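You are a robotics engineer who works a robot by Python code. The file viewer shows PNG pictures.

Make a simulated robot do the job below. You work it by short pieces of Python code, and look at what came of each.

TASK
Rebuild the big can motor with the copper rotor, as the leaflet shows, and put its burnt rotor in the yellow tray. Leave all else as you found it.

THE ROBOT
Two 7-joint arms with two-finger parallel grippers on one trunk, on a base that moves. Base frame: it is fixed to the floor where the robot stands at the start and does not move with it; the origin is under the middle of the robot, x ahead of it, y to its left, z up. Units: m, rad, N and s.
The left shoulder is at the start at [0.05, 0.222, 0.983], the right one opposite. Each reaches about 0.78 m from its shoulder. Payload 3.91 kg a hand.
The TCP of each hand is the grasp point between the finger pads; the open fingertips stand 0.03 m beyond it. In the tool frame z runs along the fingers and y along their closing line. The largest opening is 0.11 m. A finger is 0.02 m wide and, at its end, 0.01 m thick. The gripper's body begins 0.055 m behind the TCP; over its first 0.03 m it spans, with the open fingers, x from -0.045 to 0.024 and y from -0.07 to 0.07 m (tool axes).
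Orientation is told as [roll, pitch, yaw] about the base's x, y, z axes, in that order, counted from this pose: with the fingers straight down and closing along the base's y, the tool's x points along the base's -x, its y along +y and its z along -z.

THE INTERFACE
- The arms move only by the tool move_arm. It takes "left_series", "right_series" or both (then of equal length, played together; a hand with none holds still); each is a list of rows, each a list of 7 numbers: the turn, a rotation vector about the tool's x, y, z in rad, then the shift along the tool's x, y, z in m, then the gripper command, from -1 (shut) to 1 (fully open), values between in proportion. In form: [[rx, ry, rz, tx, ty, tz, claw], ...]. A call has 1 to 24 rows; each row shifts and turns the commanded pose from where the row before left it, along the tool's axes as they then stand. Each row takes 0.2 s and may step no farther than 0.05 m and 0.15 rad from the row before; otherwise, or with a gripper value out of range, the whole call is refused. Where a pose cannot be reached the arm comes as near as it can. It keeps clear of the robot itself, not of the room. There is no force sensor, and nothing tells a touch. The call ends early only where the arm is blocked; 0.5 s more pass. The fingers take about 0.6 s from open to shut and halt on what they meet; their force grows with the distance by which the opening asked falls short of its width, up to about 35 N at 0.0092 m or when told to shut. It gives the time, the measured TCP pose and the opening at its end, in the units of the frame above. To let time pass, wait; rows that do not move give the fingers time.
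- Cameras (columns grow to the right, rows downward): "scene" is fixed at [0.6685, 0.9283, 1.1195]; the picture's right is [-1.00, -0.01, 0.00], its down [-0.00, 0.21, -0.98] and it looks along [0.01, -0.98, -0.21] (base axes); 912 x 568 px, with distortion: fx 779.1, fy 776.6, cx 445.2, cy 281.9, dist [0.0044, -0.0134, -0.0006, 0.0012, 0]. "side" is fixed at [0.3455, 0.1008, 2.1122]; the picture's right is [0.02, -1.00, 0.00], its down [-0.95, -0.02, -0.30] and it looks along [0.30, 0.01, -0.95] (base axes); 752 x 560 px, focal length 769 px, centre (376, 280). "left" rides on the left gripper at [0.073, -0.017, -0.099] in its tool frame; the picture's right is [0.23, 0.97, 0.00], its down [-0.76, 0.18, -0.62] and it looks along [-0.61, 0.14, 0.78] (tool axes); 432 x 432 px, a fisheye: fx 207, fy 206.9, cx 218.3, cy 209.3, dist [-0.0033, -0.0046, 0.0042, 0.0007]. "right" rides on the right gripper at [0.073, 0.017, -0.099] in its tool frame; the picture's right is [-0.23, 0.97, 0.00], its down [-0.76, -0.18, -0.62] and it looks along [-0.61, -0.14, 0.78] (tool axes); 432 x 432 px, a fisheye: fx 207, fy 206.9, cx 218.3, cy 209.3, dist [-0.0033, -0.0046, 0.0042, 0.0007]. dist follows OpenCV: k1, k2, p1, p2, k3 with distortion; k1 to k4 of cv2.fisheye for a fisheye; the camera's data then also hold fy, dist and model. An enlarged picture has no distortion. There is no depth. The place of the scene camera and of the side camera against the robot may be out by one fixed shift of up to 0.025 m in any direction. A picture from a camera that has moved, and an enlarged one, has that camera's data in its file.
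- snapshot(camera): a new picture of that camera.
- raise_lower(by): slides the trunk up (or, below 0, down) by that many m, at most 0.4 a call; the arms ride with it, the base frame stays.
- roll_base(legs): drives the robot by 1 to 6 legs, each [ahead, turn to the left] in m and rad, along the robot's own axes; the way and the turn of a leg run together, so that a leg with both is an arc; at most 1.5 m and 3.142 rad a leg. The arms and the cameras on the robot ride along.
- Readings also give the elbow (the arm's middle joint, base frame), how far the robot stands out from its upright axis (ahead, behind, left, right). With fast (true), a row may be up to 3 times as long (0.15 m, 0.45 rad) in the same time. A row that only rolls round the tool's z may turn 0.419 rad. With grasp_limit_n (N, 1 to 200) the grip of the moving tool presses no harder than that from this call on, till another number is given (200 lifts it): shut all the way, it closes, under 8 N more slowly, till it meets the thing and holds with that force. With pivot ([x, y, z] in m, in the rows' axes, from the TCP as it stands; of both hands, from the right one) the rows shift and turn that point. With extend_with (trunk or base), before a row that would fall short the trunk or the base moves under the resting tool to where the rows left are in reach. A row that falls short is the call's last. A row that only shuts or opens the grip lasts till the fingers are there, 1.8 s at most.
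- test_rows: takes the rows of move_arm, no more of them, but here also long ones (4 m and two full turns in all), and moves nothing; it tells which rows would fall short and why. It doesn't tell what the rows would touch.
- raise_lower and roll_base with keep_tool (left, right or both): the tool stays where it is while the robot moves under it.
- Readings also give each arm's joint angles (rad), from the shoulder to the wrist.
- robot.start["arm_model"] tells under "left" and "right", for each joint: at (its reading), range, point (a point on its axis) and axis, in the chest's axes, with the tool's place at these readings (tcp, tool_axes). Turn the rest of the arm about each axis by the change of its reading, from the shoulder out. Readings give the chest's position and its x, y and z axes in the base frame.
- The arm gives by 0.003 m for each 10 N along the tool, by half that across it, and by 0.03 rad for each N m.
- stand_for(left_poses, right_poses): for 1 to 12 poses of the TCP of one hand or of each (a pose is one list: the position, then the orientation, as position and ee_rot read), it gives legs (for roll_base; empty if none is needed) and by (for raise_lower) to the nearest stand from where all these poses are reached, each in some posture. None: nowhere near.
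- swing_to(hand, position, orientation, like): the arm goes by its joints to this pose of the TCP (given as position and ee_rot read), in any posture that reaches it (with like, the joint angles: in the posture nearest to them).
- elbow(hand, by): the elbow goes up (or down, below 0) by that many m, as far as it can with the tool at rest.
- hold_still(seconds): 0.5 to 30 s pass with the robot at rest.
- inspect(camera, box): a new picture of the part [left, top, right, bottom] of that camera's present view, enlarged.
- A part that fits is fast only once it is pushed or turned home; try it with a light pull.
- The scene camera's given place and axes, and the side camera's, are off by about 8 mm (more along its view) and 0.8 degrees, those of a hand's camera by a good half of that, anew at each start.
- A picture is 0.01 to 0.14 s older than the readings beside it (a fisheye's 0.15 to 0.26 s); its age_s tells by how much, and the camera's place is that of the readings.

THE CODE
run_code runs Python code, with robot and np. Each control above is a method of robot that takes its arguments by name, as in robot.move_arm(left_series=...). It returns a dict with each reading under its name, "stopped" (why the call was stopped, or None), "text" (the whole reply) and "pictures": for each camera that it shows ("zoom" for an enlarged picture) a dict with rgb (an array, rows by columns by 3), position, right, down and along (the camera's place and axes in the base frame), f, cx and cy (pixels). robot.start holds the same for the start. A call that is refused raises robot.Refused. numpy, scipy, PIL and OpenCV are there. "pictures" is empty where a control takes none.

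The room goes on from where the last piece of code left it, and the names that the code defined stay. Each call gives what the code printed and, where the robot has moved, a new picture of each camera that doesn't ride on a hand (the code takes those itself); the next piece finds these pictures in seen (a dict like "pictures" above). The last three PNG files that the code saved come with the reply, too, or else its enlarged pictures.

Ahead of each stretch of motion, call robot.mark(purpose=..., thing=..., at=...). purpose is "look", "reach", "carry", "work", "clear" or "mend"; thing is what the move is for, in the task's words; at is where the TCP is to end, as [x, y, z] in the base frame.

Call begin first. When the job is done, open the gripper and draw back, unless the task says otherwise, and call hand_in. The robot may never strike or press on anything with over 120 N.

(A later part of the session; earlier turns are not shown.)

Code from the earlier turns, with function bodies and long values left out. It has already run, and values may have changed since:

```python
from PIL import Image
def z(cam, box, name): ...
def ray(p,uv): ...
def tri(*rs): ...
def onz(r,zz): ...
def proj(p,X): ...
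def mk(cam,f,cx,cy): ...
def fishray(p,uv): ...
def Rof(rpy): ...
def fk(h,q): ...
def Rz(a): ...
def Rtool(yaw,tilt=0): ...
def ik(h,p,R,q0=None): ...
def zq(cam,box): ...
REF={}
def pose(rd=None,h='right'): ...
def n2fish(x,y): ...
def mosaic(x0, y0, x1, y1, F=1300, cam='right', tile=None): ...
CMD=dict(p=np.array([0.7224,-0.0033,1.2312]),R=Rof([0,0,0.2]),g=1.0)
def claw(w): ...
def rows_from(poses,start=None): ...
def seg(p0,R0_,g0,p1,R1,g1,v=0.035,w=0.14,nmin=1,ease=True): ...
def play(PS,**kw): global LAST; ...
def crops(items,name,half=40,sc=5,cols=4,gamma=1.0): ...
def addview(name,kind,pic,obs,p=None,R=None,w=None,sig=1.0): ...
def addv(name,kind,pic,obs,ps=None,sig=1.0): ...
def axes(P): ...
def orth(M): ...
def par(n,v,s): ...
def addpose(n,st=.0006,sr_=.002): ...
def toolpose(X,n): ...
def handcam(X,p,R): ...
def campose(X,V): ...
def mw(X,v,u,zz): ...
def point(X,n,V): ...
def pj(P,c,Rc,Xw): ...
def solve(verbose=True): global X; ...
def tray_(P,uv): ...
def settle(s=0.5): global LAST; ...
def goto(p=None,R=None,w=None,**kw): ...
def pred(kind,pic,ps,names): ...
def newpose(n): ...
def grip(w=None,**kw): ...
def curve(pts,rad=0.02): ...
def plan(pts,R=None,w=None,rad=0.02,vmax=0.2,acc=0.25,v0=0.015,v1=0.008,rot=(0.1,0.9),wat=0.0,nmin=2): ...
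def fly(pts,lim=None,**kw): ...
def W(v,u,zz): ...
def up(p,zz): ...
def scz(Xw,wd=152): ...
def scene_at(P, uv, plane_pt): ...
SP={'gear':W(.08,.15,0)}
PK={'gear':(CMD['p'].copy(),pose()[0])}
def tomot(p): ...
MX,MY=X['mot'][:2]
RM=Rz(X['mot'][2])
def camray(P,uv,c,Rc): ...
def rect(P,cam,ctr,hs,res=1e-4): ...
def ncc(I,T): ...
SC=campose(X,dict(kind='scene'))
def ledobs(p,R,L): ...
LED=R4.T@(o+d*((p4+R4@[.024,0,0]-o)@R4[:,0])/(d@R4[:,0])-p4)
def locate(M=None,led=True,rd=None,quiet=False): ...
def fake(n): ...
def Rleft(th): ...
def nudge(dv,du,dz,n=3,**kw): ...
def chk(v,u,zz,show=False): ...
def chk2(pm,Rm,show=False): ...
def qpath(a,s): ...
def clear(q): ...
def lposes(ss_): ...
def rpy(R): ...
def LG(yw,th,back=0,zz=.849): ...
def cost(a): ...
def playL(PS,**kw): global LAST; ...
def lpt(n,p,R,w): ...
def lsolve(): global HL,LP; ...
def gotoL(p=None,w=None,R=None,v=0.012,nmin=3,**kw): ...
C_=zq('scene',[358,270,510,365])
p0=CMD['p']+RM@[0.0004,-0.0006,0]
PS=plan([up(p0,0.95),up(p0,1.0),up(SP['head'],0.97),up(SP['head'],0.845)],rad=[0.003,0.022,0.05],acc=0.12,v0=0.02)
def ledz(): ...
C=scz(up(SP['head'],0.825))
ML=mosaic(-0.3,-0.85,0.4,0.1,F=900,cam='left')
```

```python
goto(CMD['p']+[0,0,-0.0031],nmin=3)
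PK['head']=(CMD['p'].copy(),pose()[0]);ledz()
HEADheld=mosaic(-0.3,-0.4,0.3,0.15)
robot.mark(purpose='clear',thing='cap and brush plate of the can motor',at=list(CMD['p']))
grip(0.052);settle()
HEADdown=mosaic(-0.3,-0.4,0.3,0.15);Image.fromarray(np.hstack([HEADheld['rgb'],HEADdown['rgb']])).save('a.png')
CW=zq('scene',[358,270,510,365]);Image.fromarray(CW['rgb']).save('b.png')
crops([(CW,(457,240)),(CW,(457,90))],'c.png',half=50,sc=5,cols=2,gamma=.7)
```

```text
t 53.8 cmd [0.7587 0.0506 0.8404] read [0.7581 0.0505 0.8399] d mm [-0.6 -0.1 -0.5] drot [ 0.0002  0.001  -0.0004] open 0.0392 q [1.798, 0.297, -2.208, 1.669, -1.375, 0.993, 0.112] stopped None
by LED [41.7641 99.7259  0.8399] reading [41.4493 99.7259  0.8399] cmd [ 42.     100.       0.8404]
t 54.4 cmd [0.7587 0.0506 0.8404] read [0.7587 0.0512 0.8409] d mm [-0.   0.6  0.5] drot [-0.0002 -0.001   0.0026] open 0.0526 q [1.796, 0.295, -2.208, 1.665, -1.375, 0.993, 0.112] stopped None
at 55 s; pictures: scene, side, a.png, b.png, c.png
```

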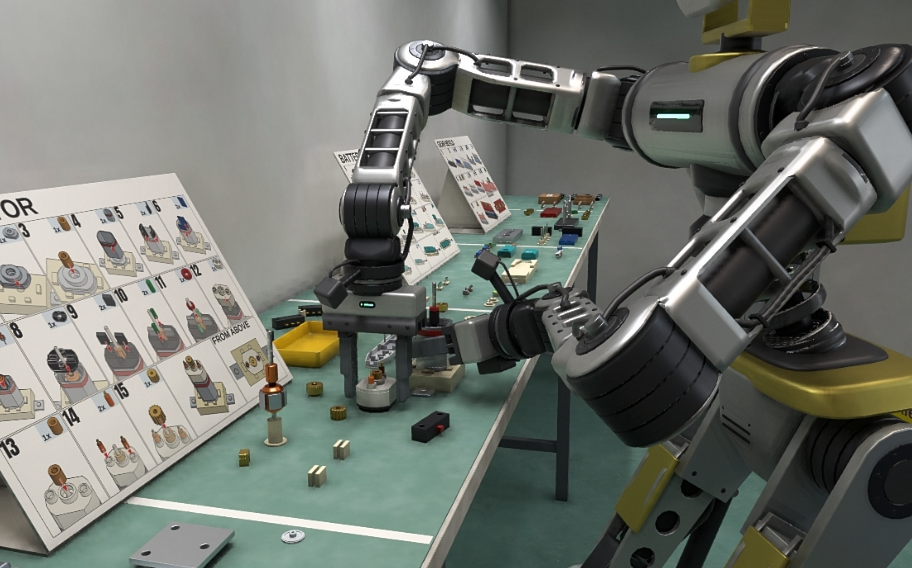

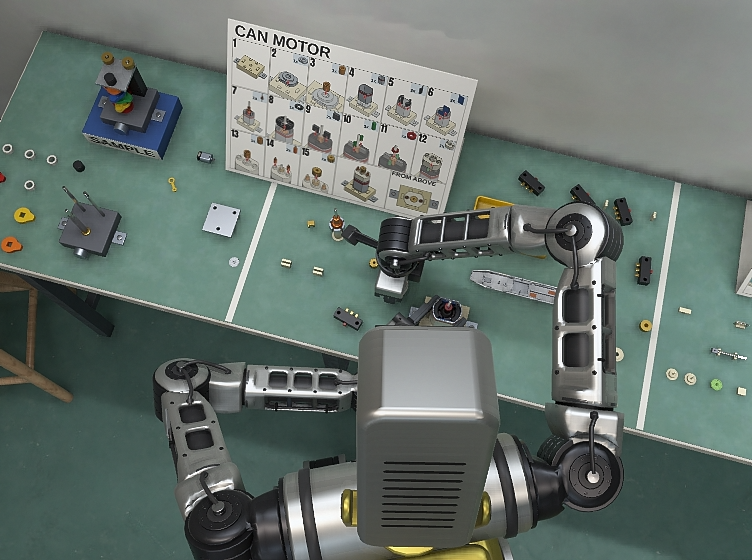

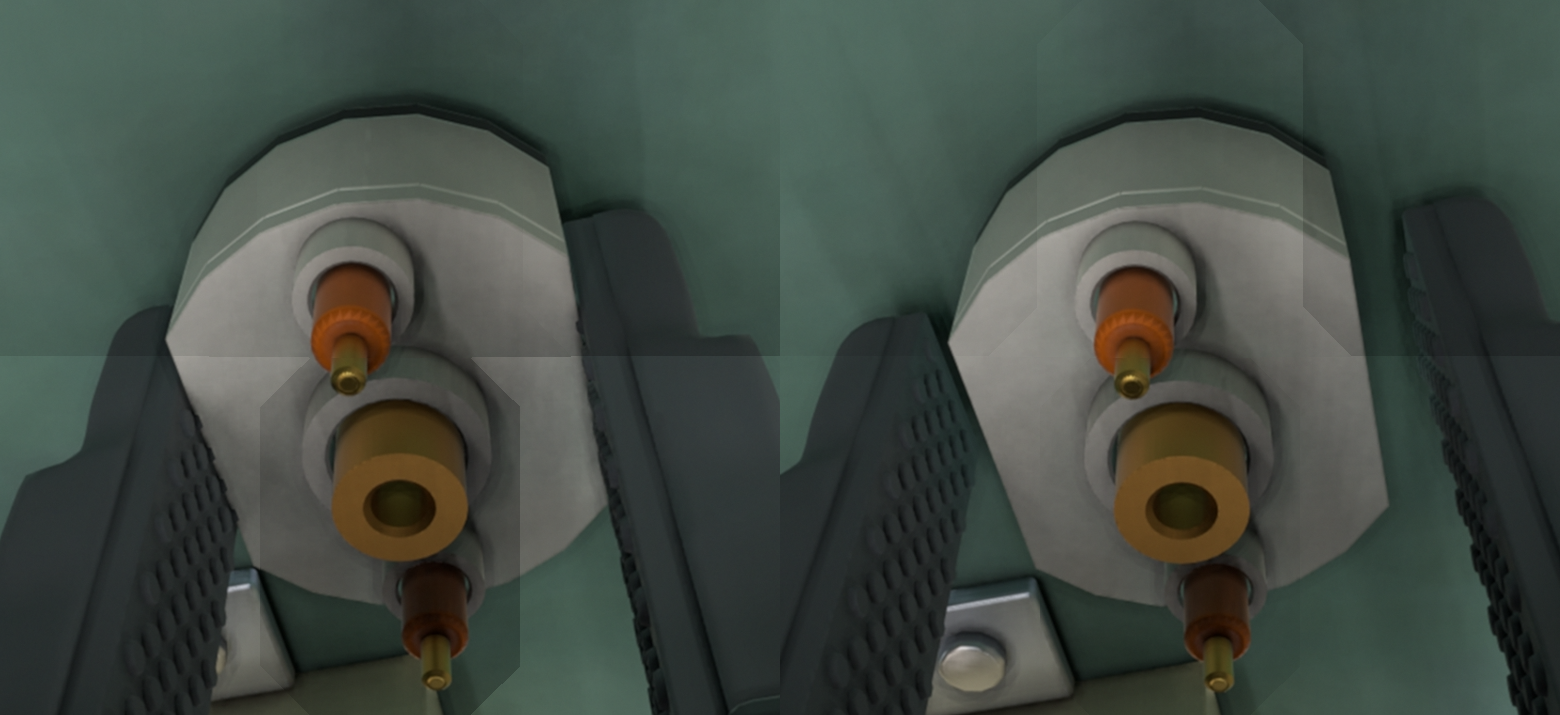

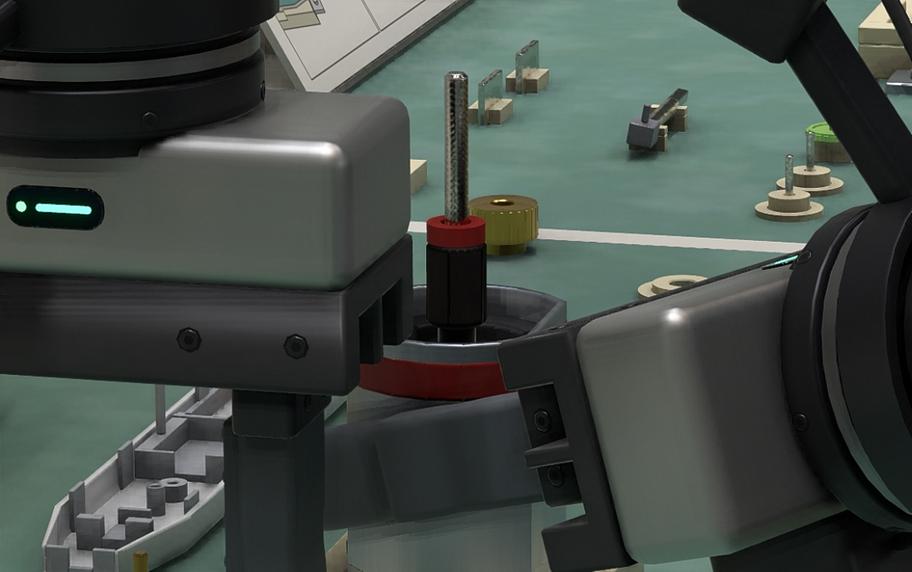

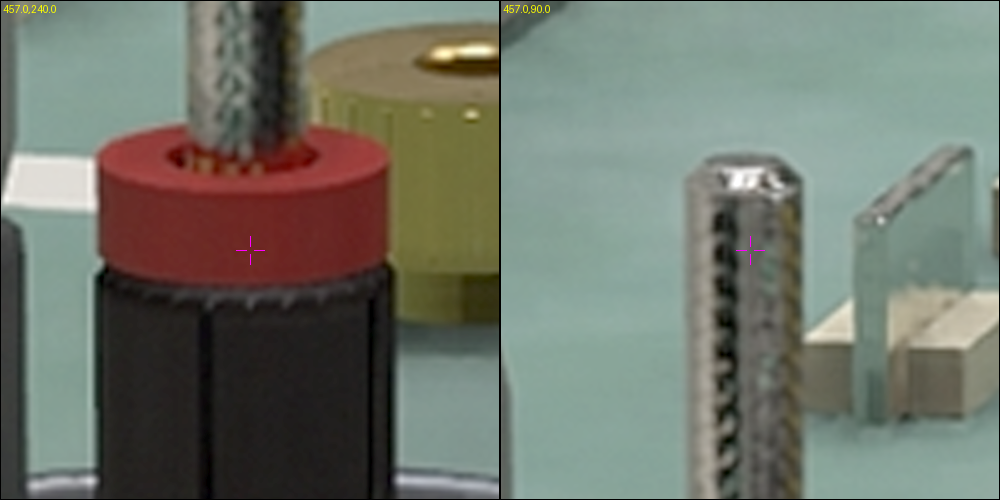

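```python
ax=W(-.001,-.0004,0)
for n,uv in [('washer top',(455.8,221.5)),('shaft top',(456,72.5))]: print(n,tomot(scene_at(CW,uv,ax)))
print('washer bottom front',tomot(scene_at(CW,(449,247),W(-.001,.0056,0))),'comm bottom',tomot(scene_at(CW,(449,329),W(-.001,.0056,0))))
robot.mark(purpose='reach',thing='red washer',at=[MX,MY,0.924])
T=W(-.0006,-.0005,0)
fly([up(CMD['p'],0.93),W(0.008,0.02,0.99),up(T,0.975),up(T,0.9255)],rad=[0.04,0.03,0.012],w=0.024,wat=0.25);settle()
L=locate();C=zq('scene',[358,270,510,365]);Image.fromarray(C['rgb']).save('b.png');Image.fromarray(L[2]['rgb'][450:,150:800]).save('a.png')
```

```text
washer top [-0.8428 -0.4     0.8974]
shaft top [-1.2603 -0.4     0.9295]
washer bottom front [-0.9614  5.6     0.8934] comm bottom [-0.7484  5.6     0.8756]
12 rows
t 57.6 cmd [ 0.6935 -0.0369  0.9255] read [ 0.6927 -0.0344  0.9247] d mm [-0.8  2.5 -0.8] drot [ 0.0012 -0.0034  0.0026] open 0.024 q [2.077, 0.642, -2.208, 2.157, -1.388, 1.098, 0.211] stopped None
hand at v,u,z [-1.3998  1.4321  0.9251] tips [-1.3259  1.4874  0.8951] rot(v,u,z) [ 0.0018 -0.0025  0.0033] n 5 led True rms 0.39 | cmd [-0.6    -0.5     0.9255]
at 58 s; pictures: scene, side, b.png, a.png
```

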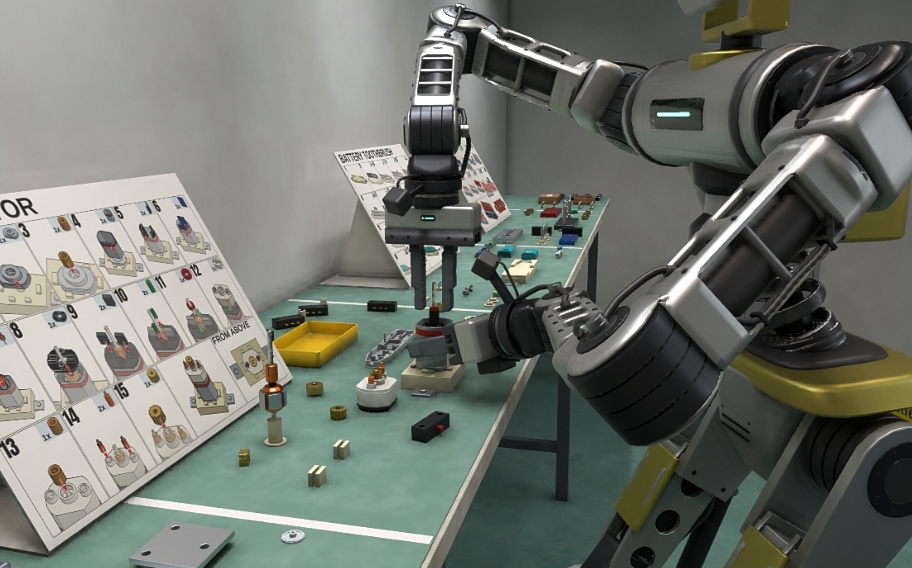

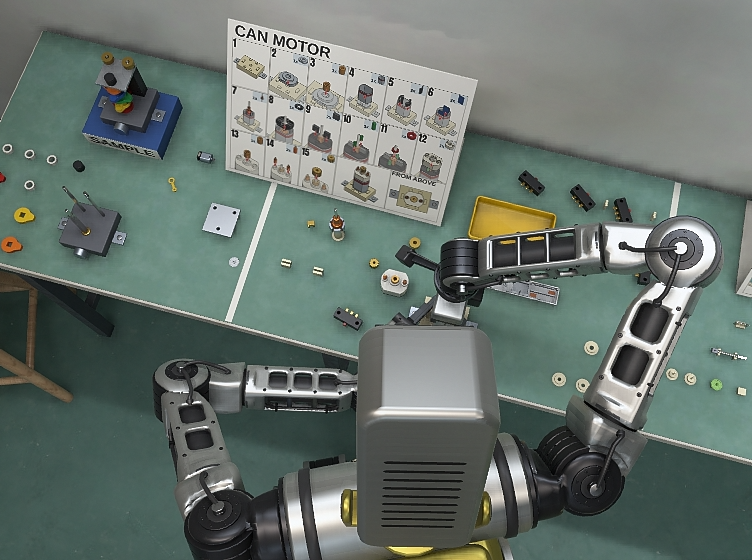

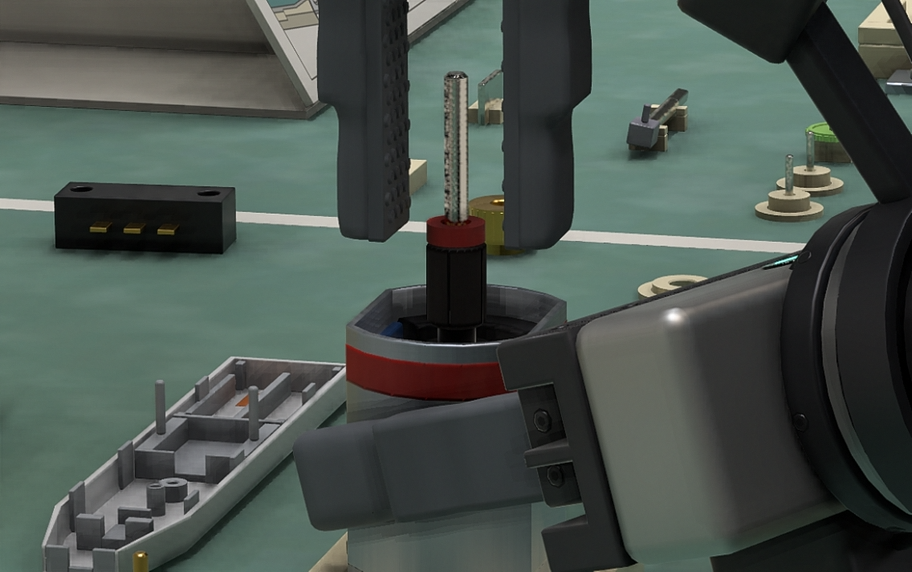

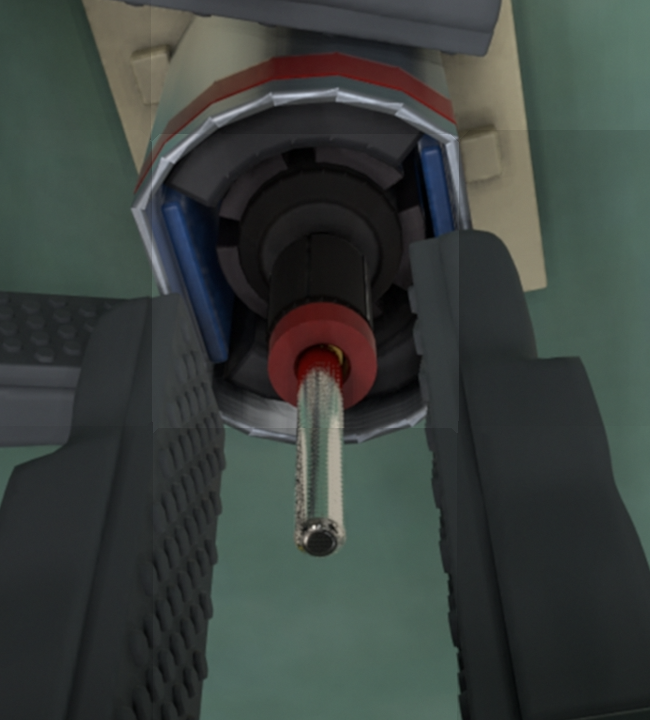

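```python
nudge(0.4,-1.5,-0.9);L=locate()
```

```text
t 59.0 cmd [ 0.6935 -0.0384  0.9246] read [ 0.6923 -0.0355  0.9242] d mm [-1.2  2.9 -0.4] drot [ 0.0024 -0.0027 -0.0014] open 0.024 q [2.077, 0.651, -2.211, 2.161, -1.393, 1.098, 0.209] stopped None
hand at v,u,z [-0.8419 -0.755   0.9241] tips [-0.8    -0.6721  0.8941] rot(v,u,z) [ 0.0028 -0.0014 -0.0001] n 5 led True rms 0.62 | cmd [-0.2    -2.      0.9246]
at 60 s; pictures: scene, side, 444_zoom.png, 445_zoom.png, 446_zoom.png
```

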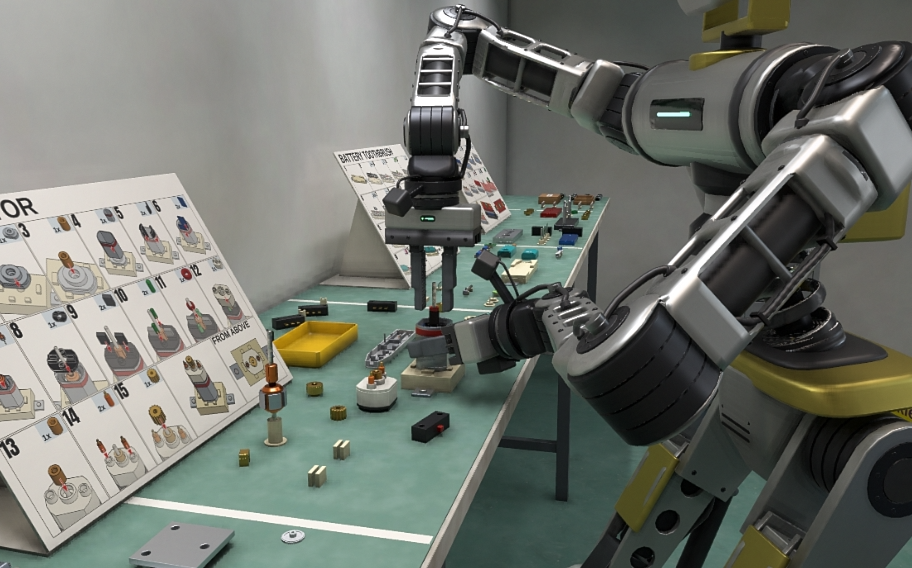

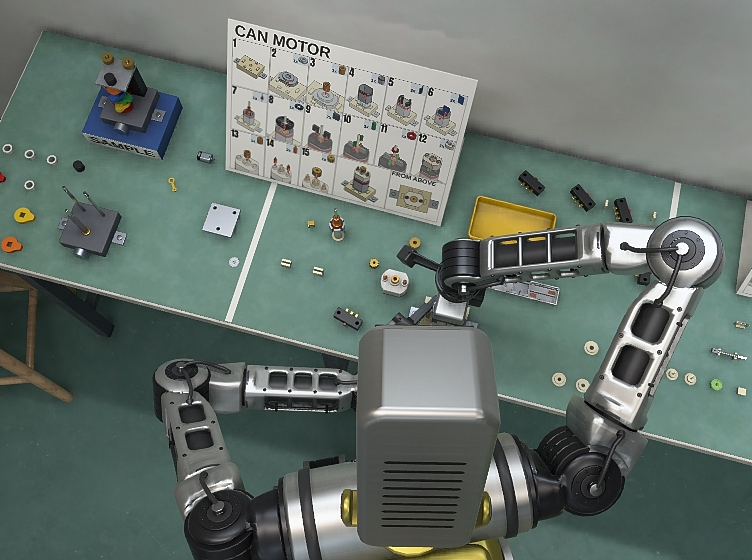

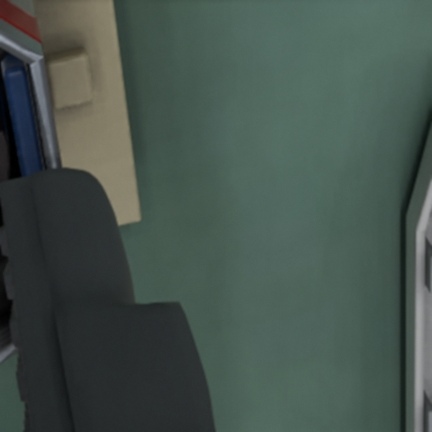

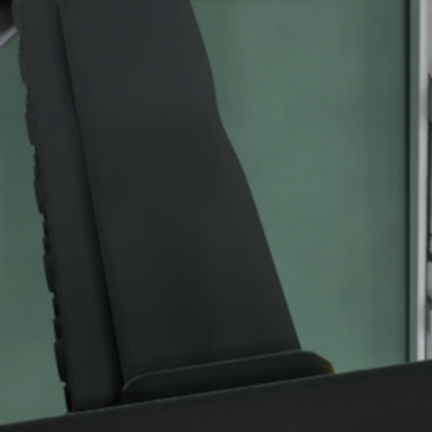

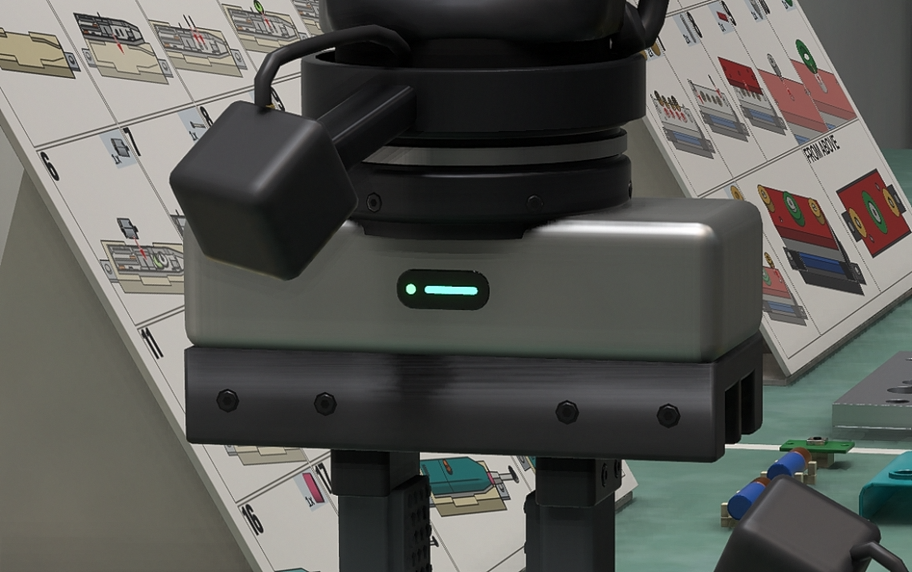

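```python
robot.mark(purpose='work',thing='red washer',at=[MX,MY,0.931])
grip(grasp_limit_n=12)
W0=mosaic(-0.15,-0.32,0.15,0.1)
nudge(0,0,6,n=4)
W1=mosaic(-0.15,-0.32,0.15,0.1);C=zq('scene',[358,270,510,365])
Image.fromarray(np.hstack([W0['rgb'],W1['rgb'],C['rgb'][:546,280:660]])).save('a.png')
```

```text
t 60.7 cmd [ 0.6935 -0.0384  0.9246] read [ 0.6924 -0.0354  0.9244] d mm [-1.1  3.  -0.2] drot [ 0.0005 -0.0022  0.0016] open 0.0117 q [2.077, 0.649, -2.211, 2.161, -1.393, 1.098, 0.208] stopped None
t 61.9 cmd [ 0.6935 -0.0384  0.9306] read [ 0.6926 -0.0363  0.9317] d mm [-0.9  2.1  1.1] drot [ 0.0007 -0.0012 -0.0014] open 0.0117 q [2.089, 0.656, -2.203, 2.166, -1.377, 1.112, 0.204] stopped None
at 62 s; pictures: scene, side, a.png
```

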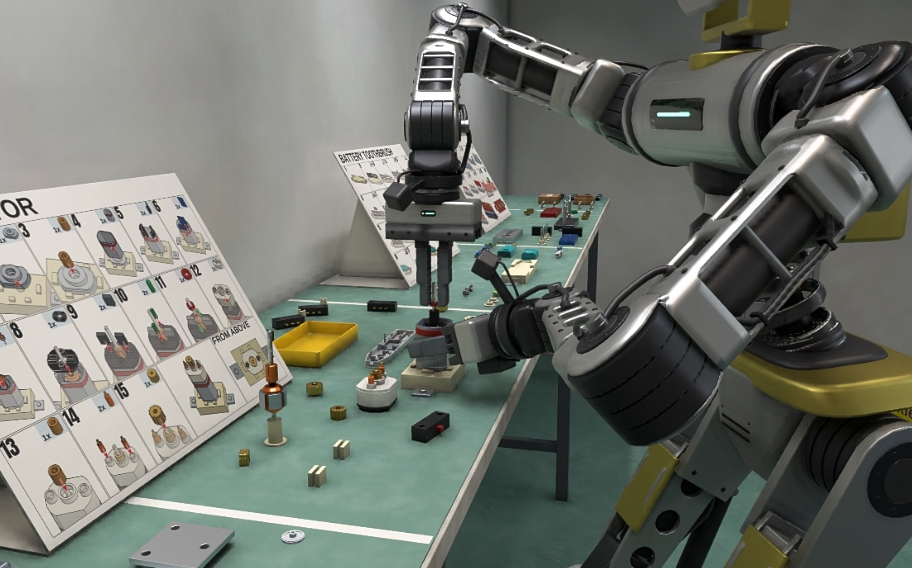

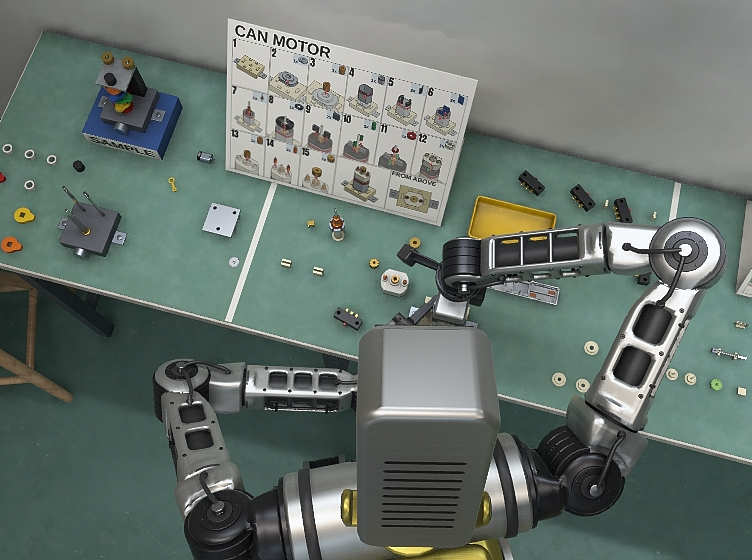

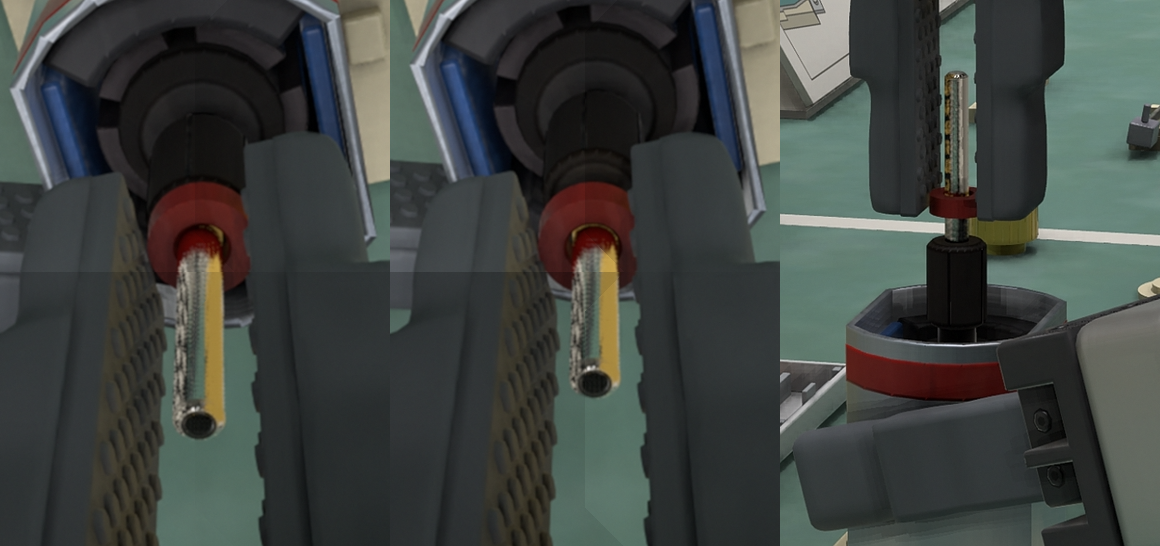

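```python
SP['washer']=W(.092,.040,0)
robot.mark(purpose='carry',thing='red washer',at=list(up(SP['washer'],0.8305)))
p0=CMD['p']
fly([up(p0,0.99),up(SP['washer'],0.96),up(SP['washer'],0.8345)],rad=[0.02,0.04],acc=0.16,v0=0.015);settle()
q=ledz();C=scz(up(SP['washer'],0.82));ML=mosaic(-0.1,-0.85,0.3,-0.3,F=900,cam='left')
Image.fromarray(np.hstack([C['rgb'][:ML['rgb'].shape[0],150:750],ML['rgb']])).save('a.png')
```

```text
15 rows
t 65.7 cmd [ 0.793  -0.0195  0.8345] read [ 0.7927 -0.0207  0.8355] d mm [-0.3 -1.2  1. ] drot [ 0.0007 -0.0012 -0.0014] open 0.0117 q [1.752, 0.51, -2.196, 1.667, -1.445, 1.026, -0.059] stopped None
by LED [93.1273 38.9324  0.8338] reading [91.802  38.9324  0.8358] cmd [92.     40.      0.8345]
at 66 s; pictures: scene, side, a.png
```

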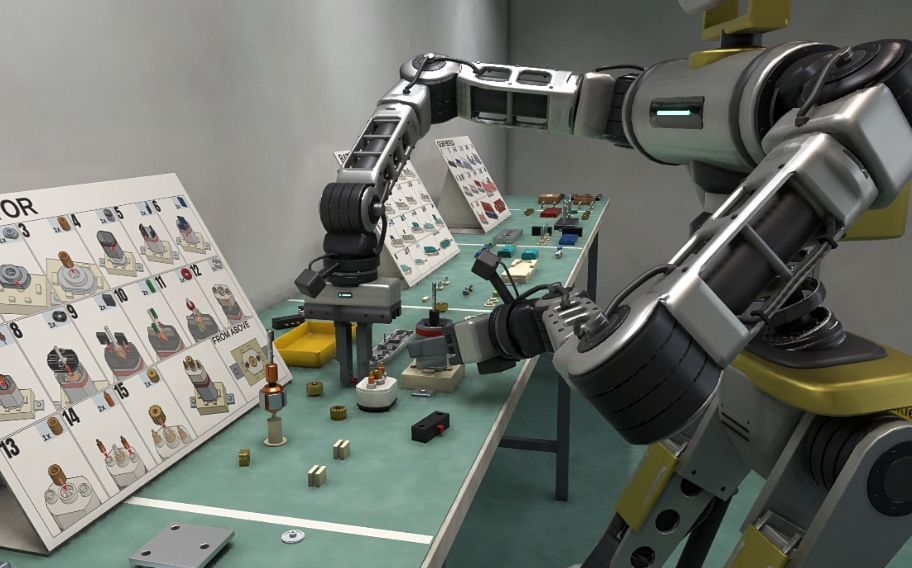

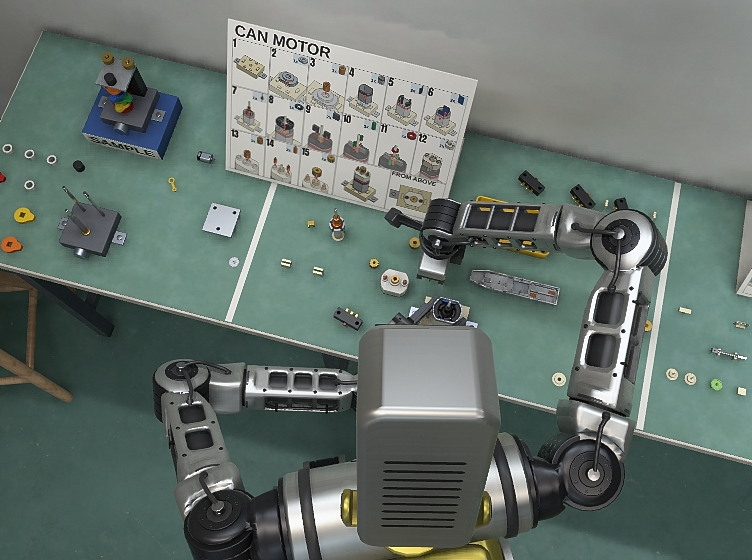

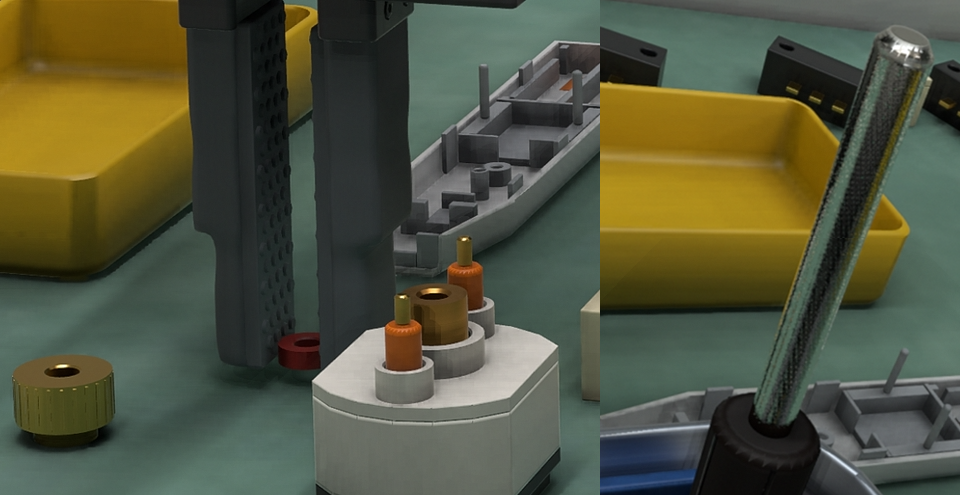

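```python
goto(CMD['p']+[0,0,-0.0035],nmin=3)
PK['washer']=(CMD['p'].copy(),pose()[0]);ledz()
robot.mark(purpose='clear',thing='red washer',at=list(CMD['p']))
grip(0.024);settle()
W2=mosaic(-0.15,-0.32,0.15,0.1);Image.fromarray(np.hstack([W1['rgb'],W2['rgb']])).save('a.png')
robot.mark(purpose='reach',thing='burnt rotor',at=[MX,MY,0.911])
T=W(-.0003,-.0012,0)
fly([up(CMD['p'],0.93),W(0.018,0.007,0.99),up(T,0.975),up(T,0.913)],rad=[0.04,0.03,0.012]);settle()
L=locate();C=zq('scene',[358,270,510,365]);Image.fromarray(np.hstack([C['rgb'][:,250:700],L[2]['rgb'][550:1122,150:800]])).save('b.png')
```

```text
t 67.3 cmd [ 0.793  -0.0195  0.831 ] read [ 0.7907 -0.0182  0.8311] d mm [-2.3  1.3  0.1] drot [ 0.0005 -0.0022  0.0026] open 0.0117 q [1.745, 0.504, -2.197, 1.665, -1.452, 1.019, -0.052] stopped None
by LED [92.152  40.7163  0.8305] reading [89.4108 40.7163  0.8311] cmd [92.    40.     0.831]
t 67.9 cmd [ 0.793  -0.0195  0.831 ] read [ 0.7906 -0.0182  0.831 ] d mm [-2.4  1.3 -0. ] drot [ 0.0005 -0.0022  0.0026] open 0.0237 q [1.745, 0.506, -2.199, 1.665, -1.452, 1.019, -0.052] stopped None
12 rows
t 71.1 cmd [ 0.6936 -0.0376  0.913 ] read [ 0.6908 -0.0361  0.912 ] d mm [-2.8  1.5 -1. ] drot [-0.001   0.0002  0.0026] open 0.0237 q [2.0, 0.665, -2.168, 2.162, -1.454, 1.126, 0.237] stopped None
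hand at v,u,z [-2.7014  0.2632  0.913 ] tips [-2.6457  0.2963  0.883 ] rot(v,u,z) [ 0.0011 -0.0019  0.0037] n 6 led True rms 0.43 | cmd [-0.3   -1.2    0.913]
at 72 s; pictures: scene, side, a.png, b.png
```

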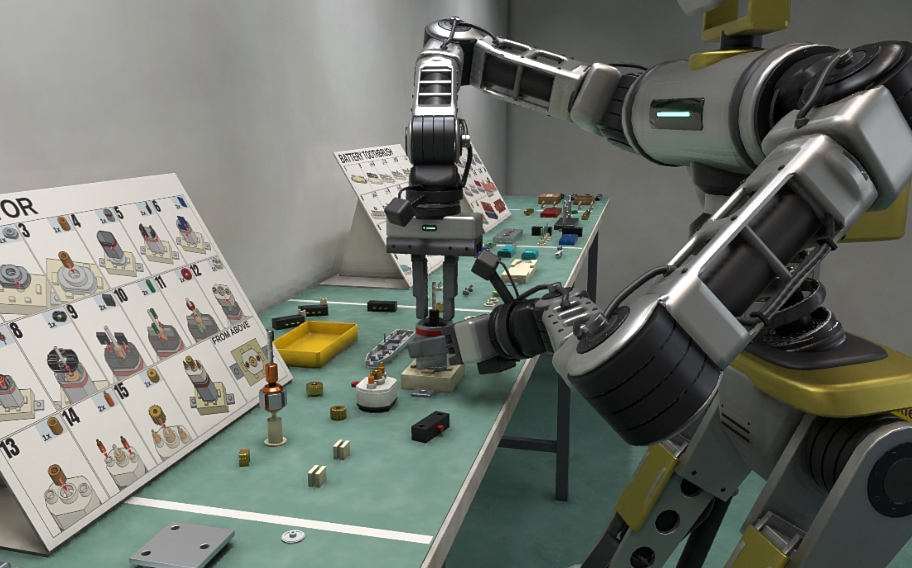

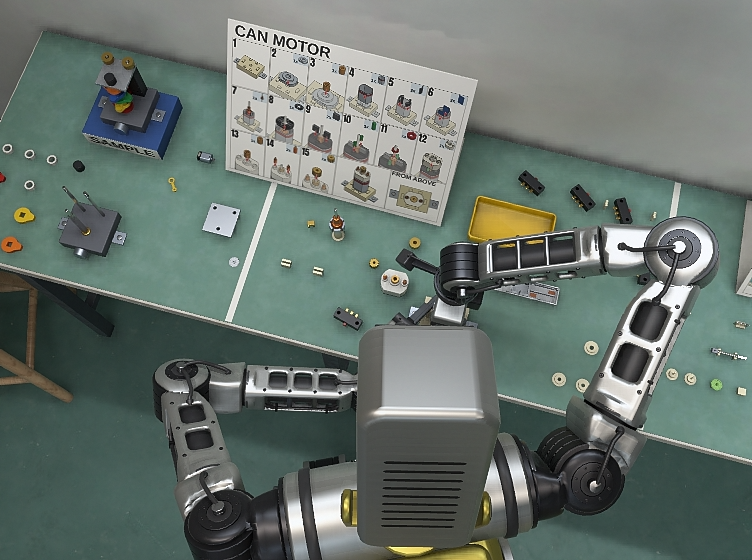

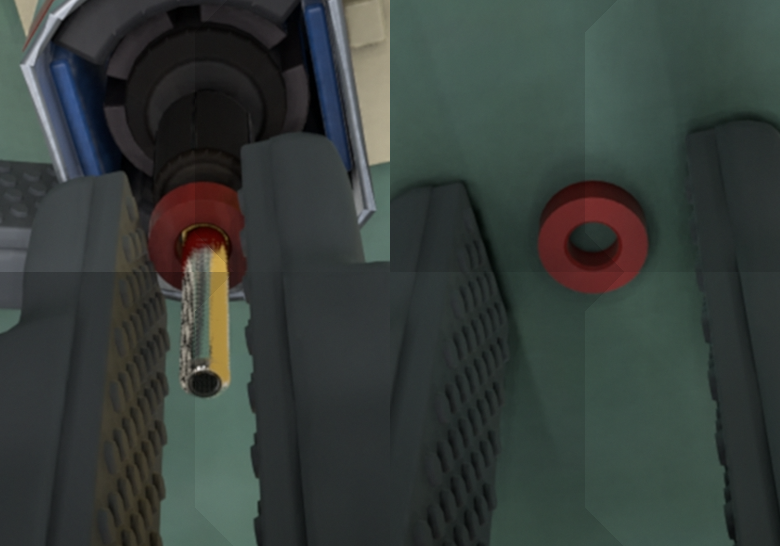

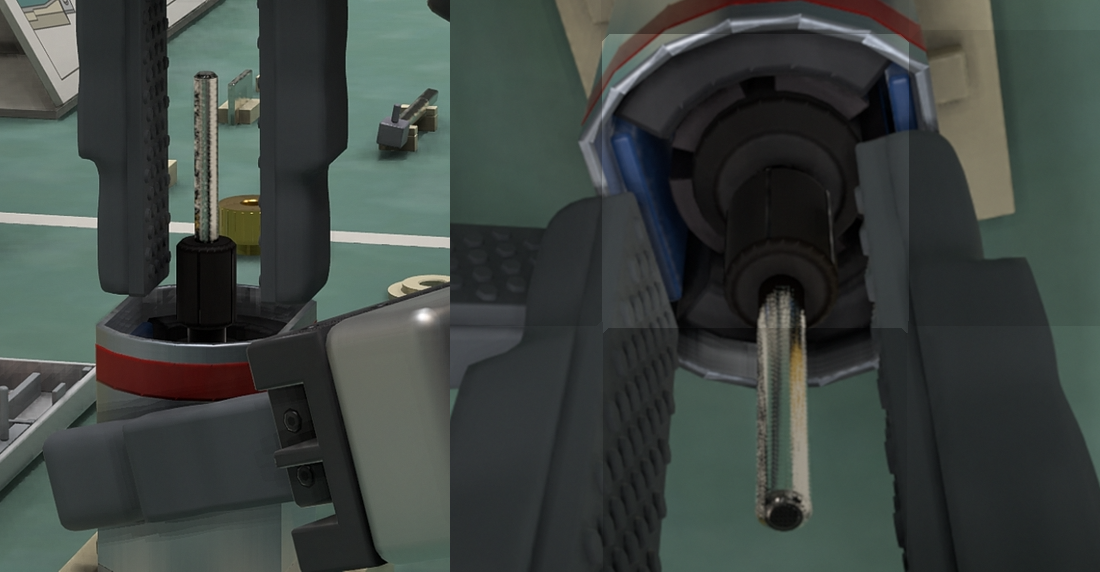

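```python
print('shaft top',tri(camray(L[2],(482,1065),*handcam(X,*L[:2])),camray(CW,(456,72.5),*SC)));q_=tri(camray(L[2],(482,1065),*handcam(X,*L[:2])),camray(CW,(456,72.5),*SC))[0];print(tomot(q_));SHAFT_OLD=q_
nudge(1.5,-0.6,-1.5)
robot.mark(purpose='work',thing='burnt rotor',at=[MX,MY,0.92])
grip(grasp_limit_n=20);settle()
ROT0=locate();ROT0c=zq('scene',[358,270,510,365]);ROT0l=mosaic(-0.3,-0.85,0.4,0.1,F=900,cam='left')
nudge(0,0,8,n=4)
ROT1=locate();C=zq('scene',[358,270,510,365])
Image.fromarray(np.hstack([ROT0c['rgb'][:,280:640],C['rgb'][:,280:640]])).save('b.png');Image.fromarray(np.hstack([ROT0[2]['rgb'][500:,200:750],ROT1[2]['rgb'][500:,200:750]])).save('a.png')
```

```text
shaft top (array([ 0.6929, -0.0365,  0.9295]), [8.67167608939373e-05, 8.67167608939335e-05])
[-1.2125 -0.2818  0.9295]
t 72.5 cmd [ 0.6949 -0.0386  0.9115] read [ 0.6949 -0.0381  0.9124] d mm [-0.   0.5  0.9] drot [ 0.0005 -0.0022  0.0026] open 0.0237 q [1.998, 0.67, -2.169, 2.154, -1.454, 1.126, 0.225] stopped None
t 74.0 cmd [ 0.6949 -0.0386  0.9115] read [ 0.6949 -0.0382  0.9121] d mm [-0.   0.4  0.6] drot [ 0.0015 -0.0024 -0.0004] open 0.0118 q [1.998, 0.67, -2.169, 2.154, -1.454, 1.126, 0.225] stopped None
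hand at v,u,z [ 0.5511 -0.5079  0.912 ] tips [ 0.5971 -0.4482  0.882 ] rot(v,u,z) [ 0.002  -0.0015  0.0023] n 6 led True rms 0.65 | cmd [ 1.2    -1.8     0.9115]
t 75.7 cmd [ 0.6949 -0.0386  0.9195] read [ 0.6938 -0.0385  0.9214] d mm [-1.1  0.1  1.9] drot [ 0.0019 -0.0005  0.0016] open 0.0118 q [2.014, 0.677, -2.157, 2.155, -1.433, 1.141, 0.216] stopped None
hand at v,u,z [ 0.7465 -0.7667  0.9197] tips [ 0.7868 -0.7383  0.8897] rot(v,u,z) [ 0.0009 -0.0013  0.002 ] n 6 led True rms 0.71 | cmd [ 1.2    -1.8     0.9195]
at 76 s; pictures: scene, side, b.png, a.png
```

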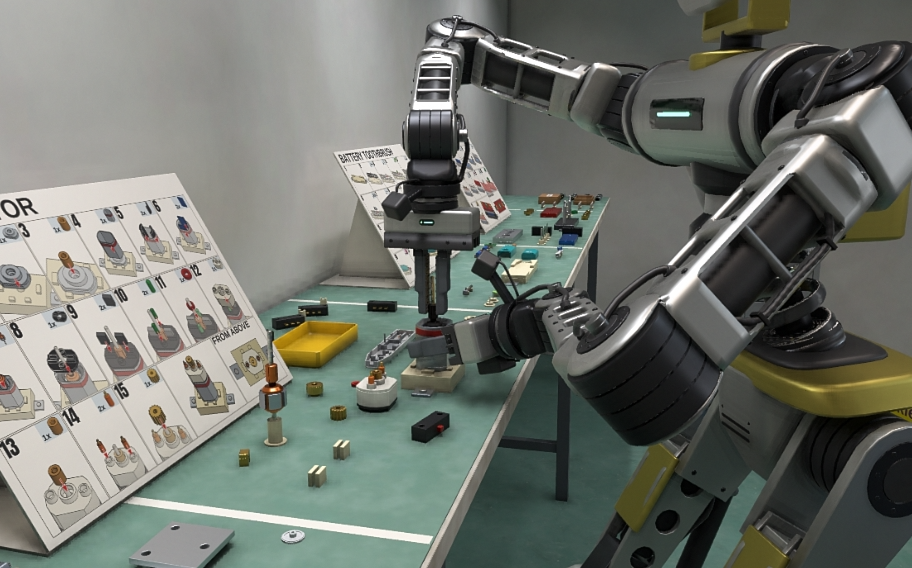

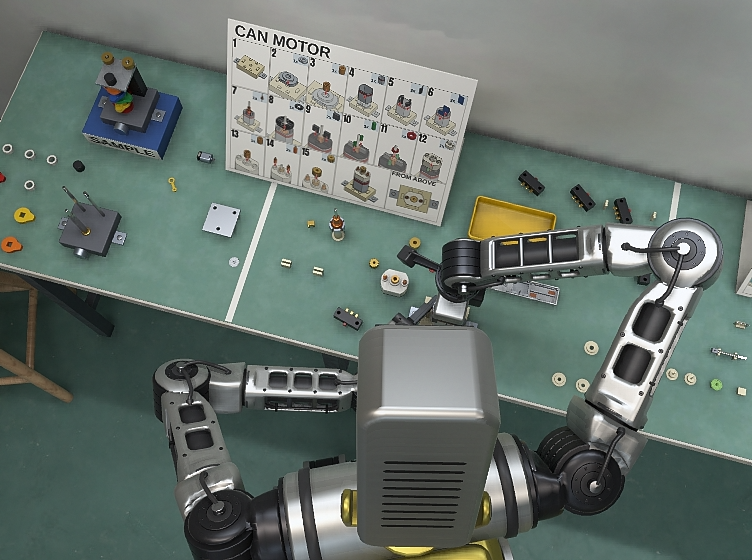

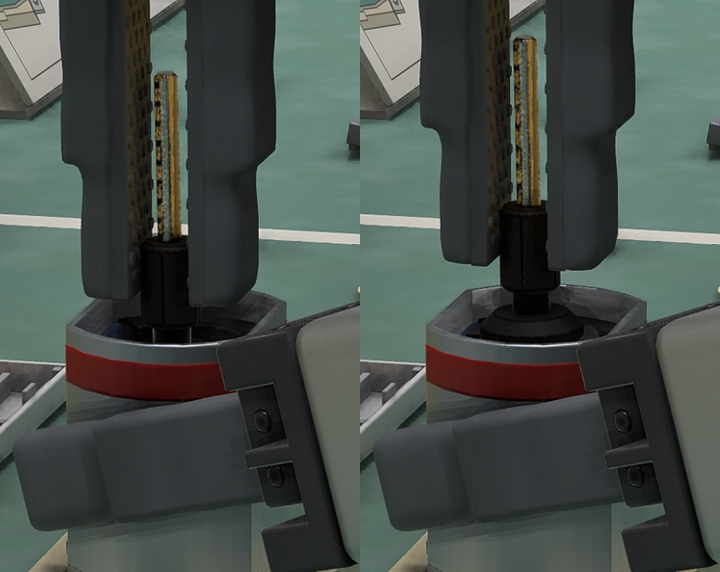

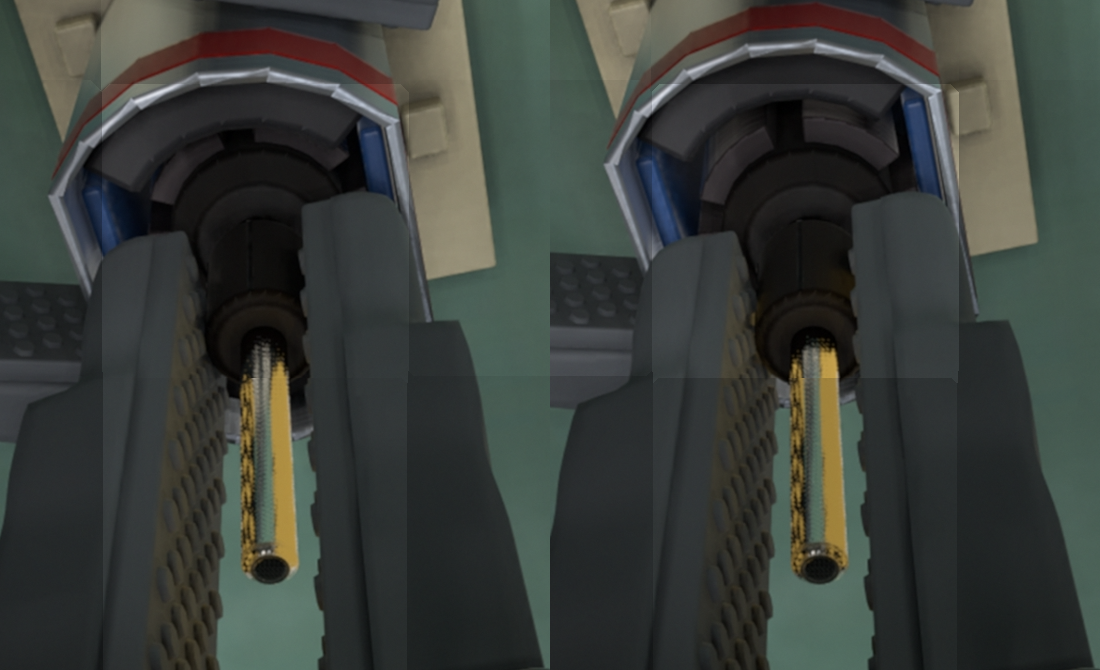

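```python
robot.mark(purpose='carry',thing='burnt rotor',at=[MX,MY,1.0])
p0=CMD['p']+RM@[-0.0012,0,0]
fly([up(p0,0.927),up(p0,1.0)],rad=0.003,acc=0.06,vmax=0.08);settle()
ROT2=locate();C=zq('scene',[358,255,510,350]);Image.fromarray(C['rgb']).save('b.png')
ML=mosaic(-0.3,-1.0,0.5,0.1,F=900,cam='left');Image.fromarray(np.hstack([ML['rgb'],ROT2[2]['rgb'][100:100+ML['rgb'].shape[0],150:800]])).save('a.png')
SDC=campose(X,dict(kind='side'));P=REF['side_tray'];Image.fromarray(P['rgb']).save('c.png')
```

```text
12 rows
t 78.9 cmd [ 0.6938 -0.0383  1.    ] read [ 0.6929 -0.0385  1.    ] d mm [-0.9 -0.2  0. ] drot [ 0.001  -0.0002 -0.0004] open 0.0117 q [2.178, 0.717, -2.042, 2.142, -1.211, 1.302, 0.136] stopped None
hand at v,u,z [-0.2581 -0.7387  1.    ] tips [-0.1872 -0.7019  0.97  ] rot(v,u,z) [ 0.0012 -0.0024  0.0009] n 5 led True rms 0.72 | cmd [ 0.  -1.8  1. ]
at 79 s; pictures: scene, side, b.png, a.png, c.png
```

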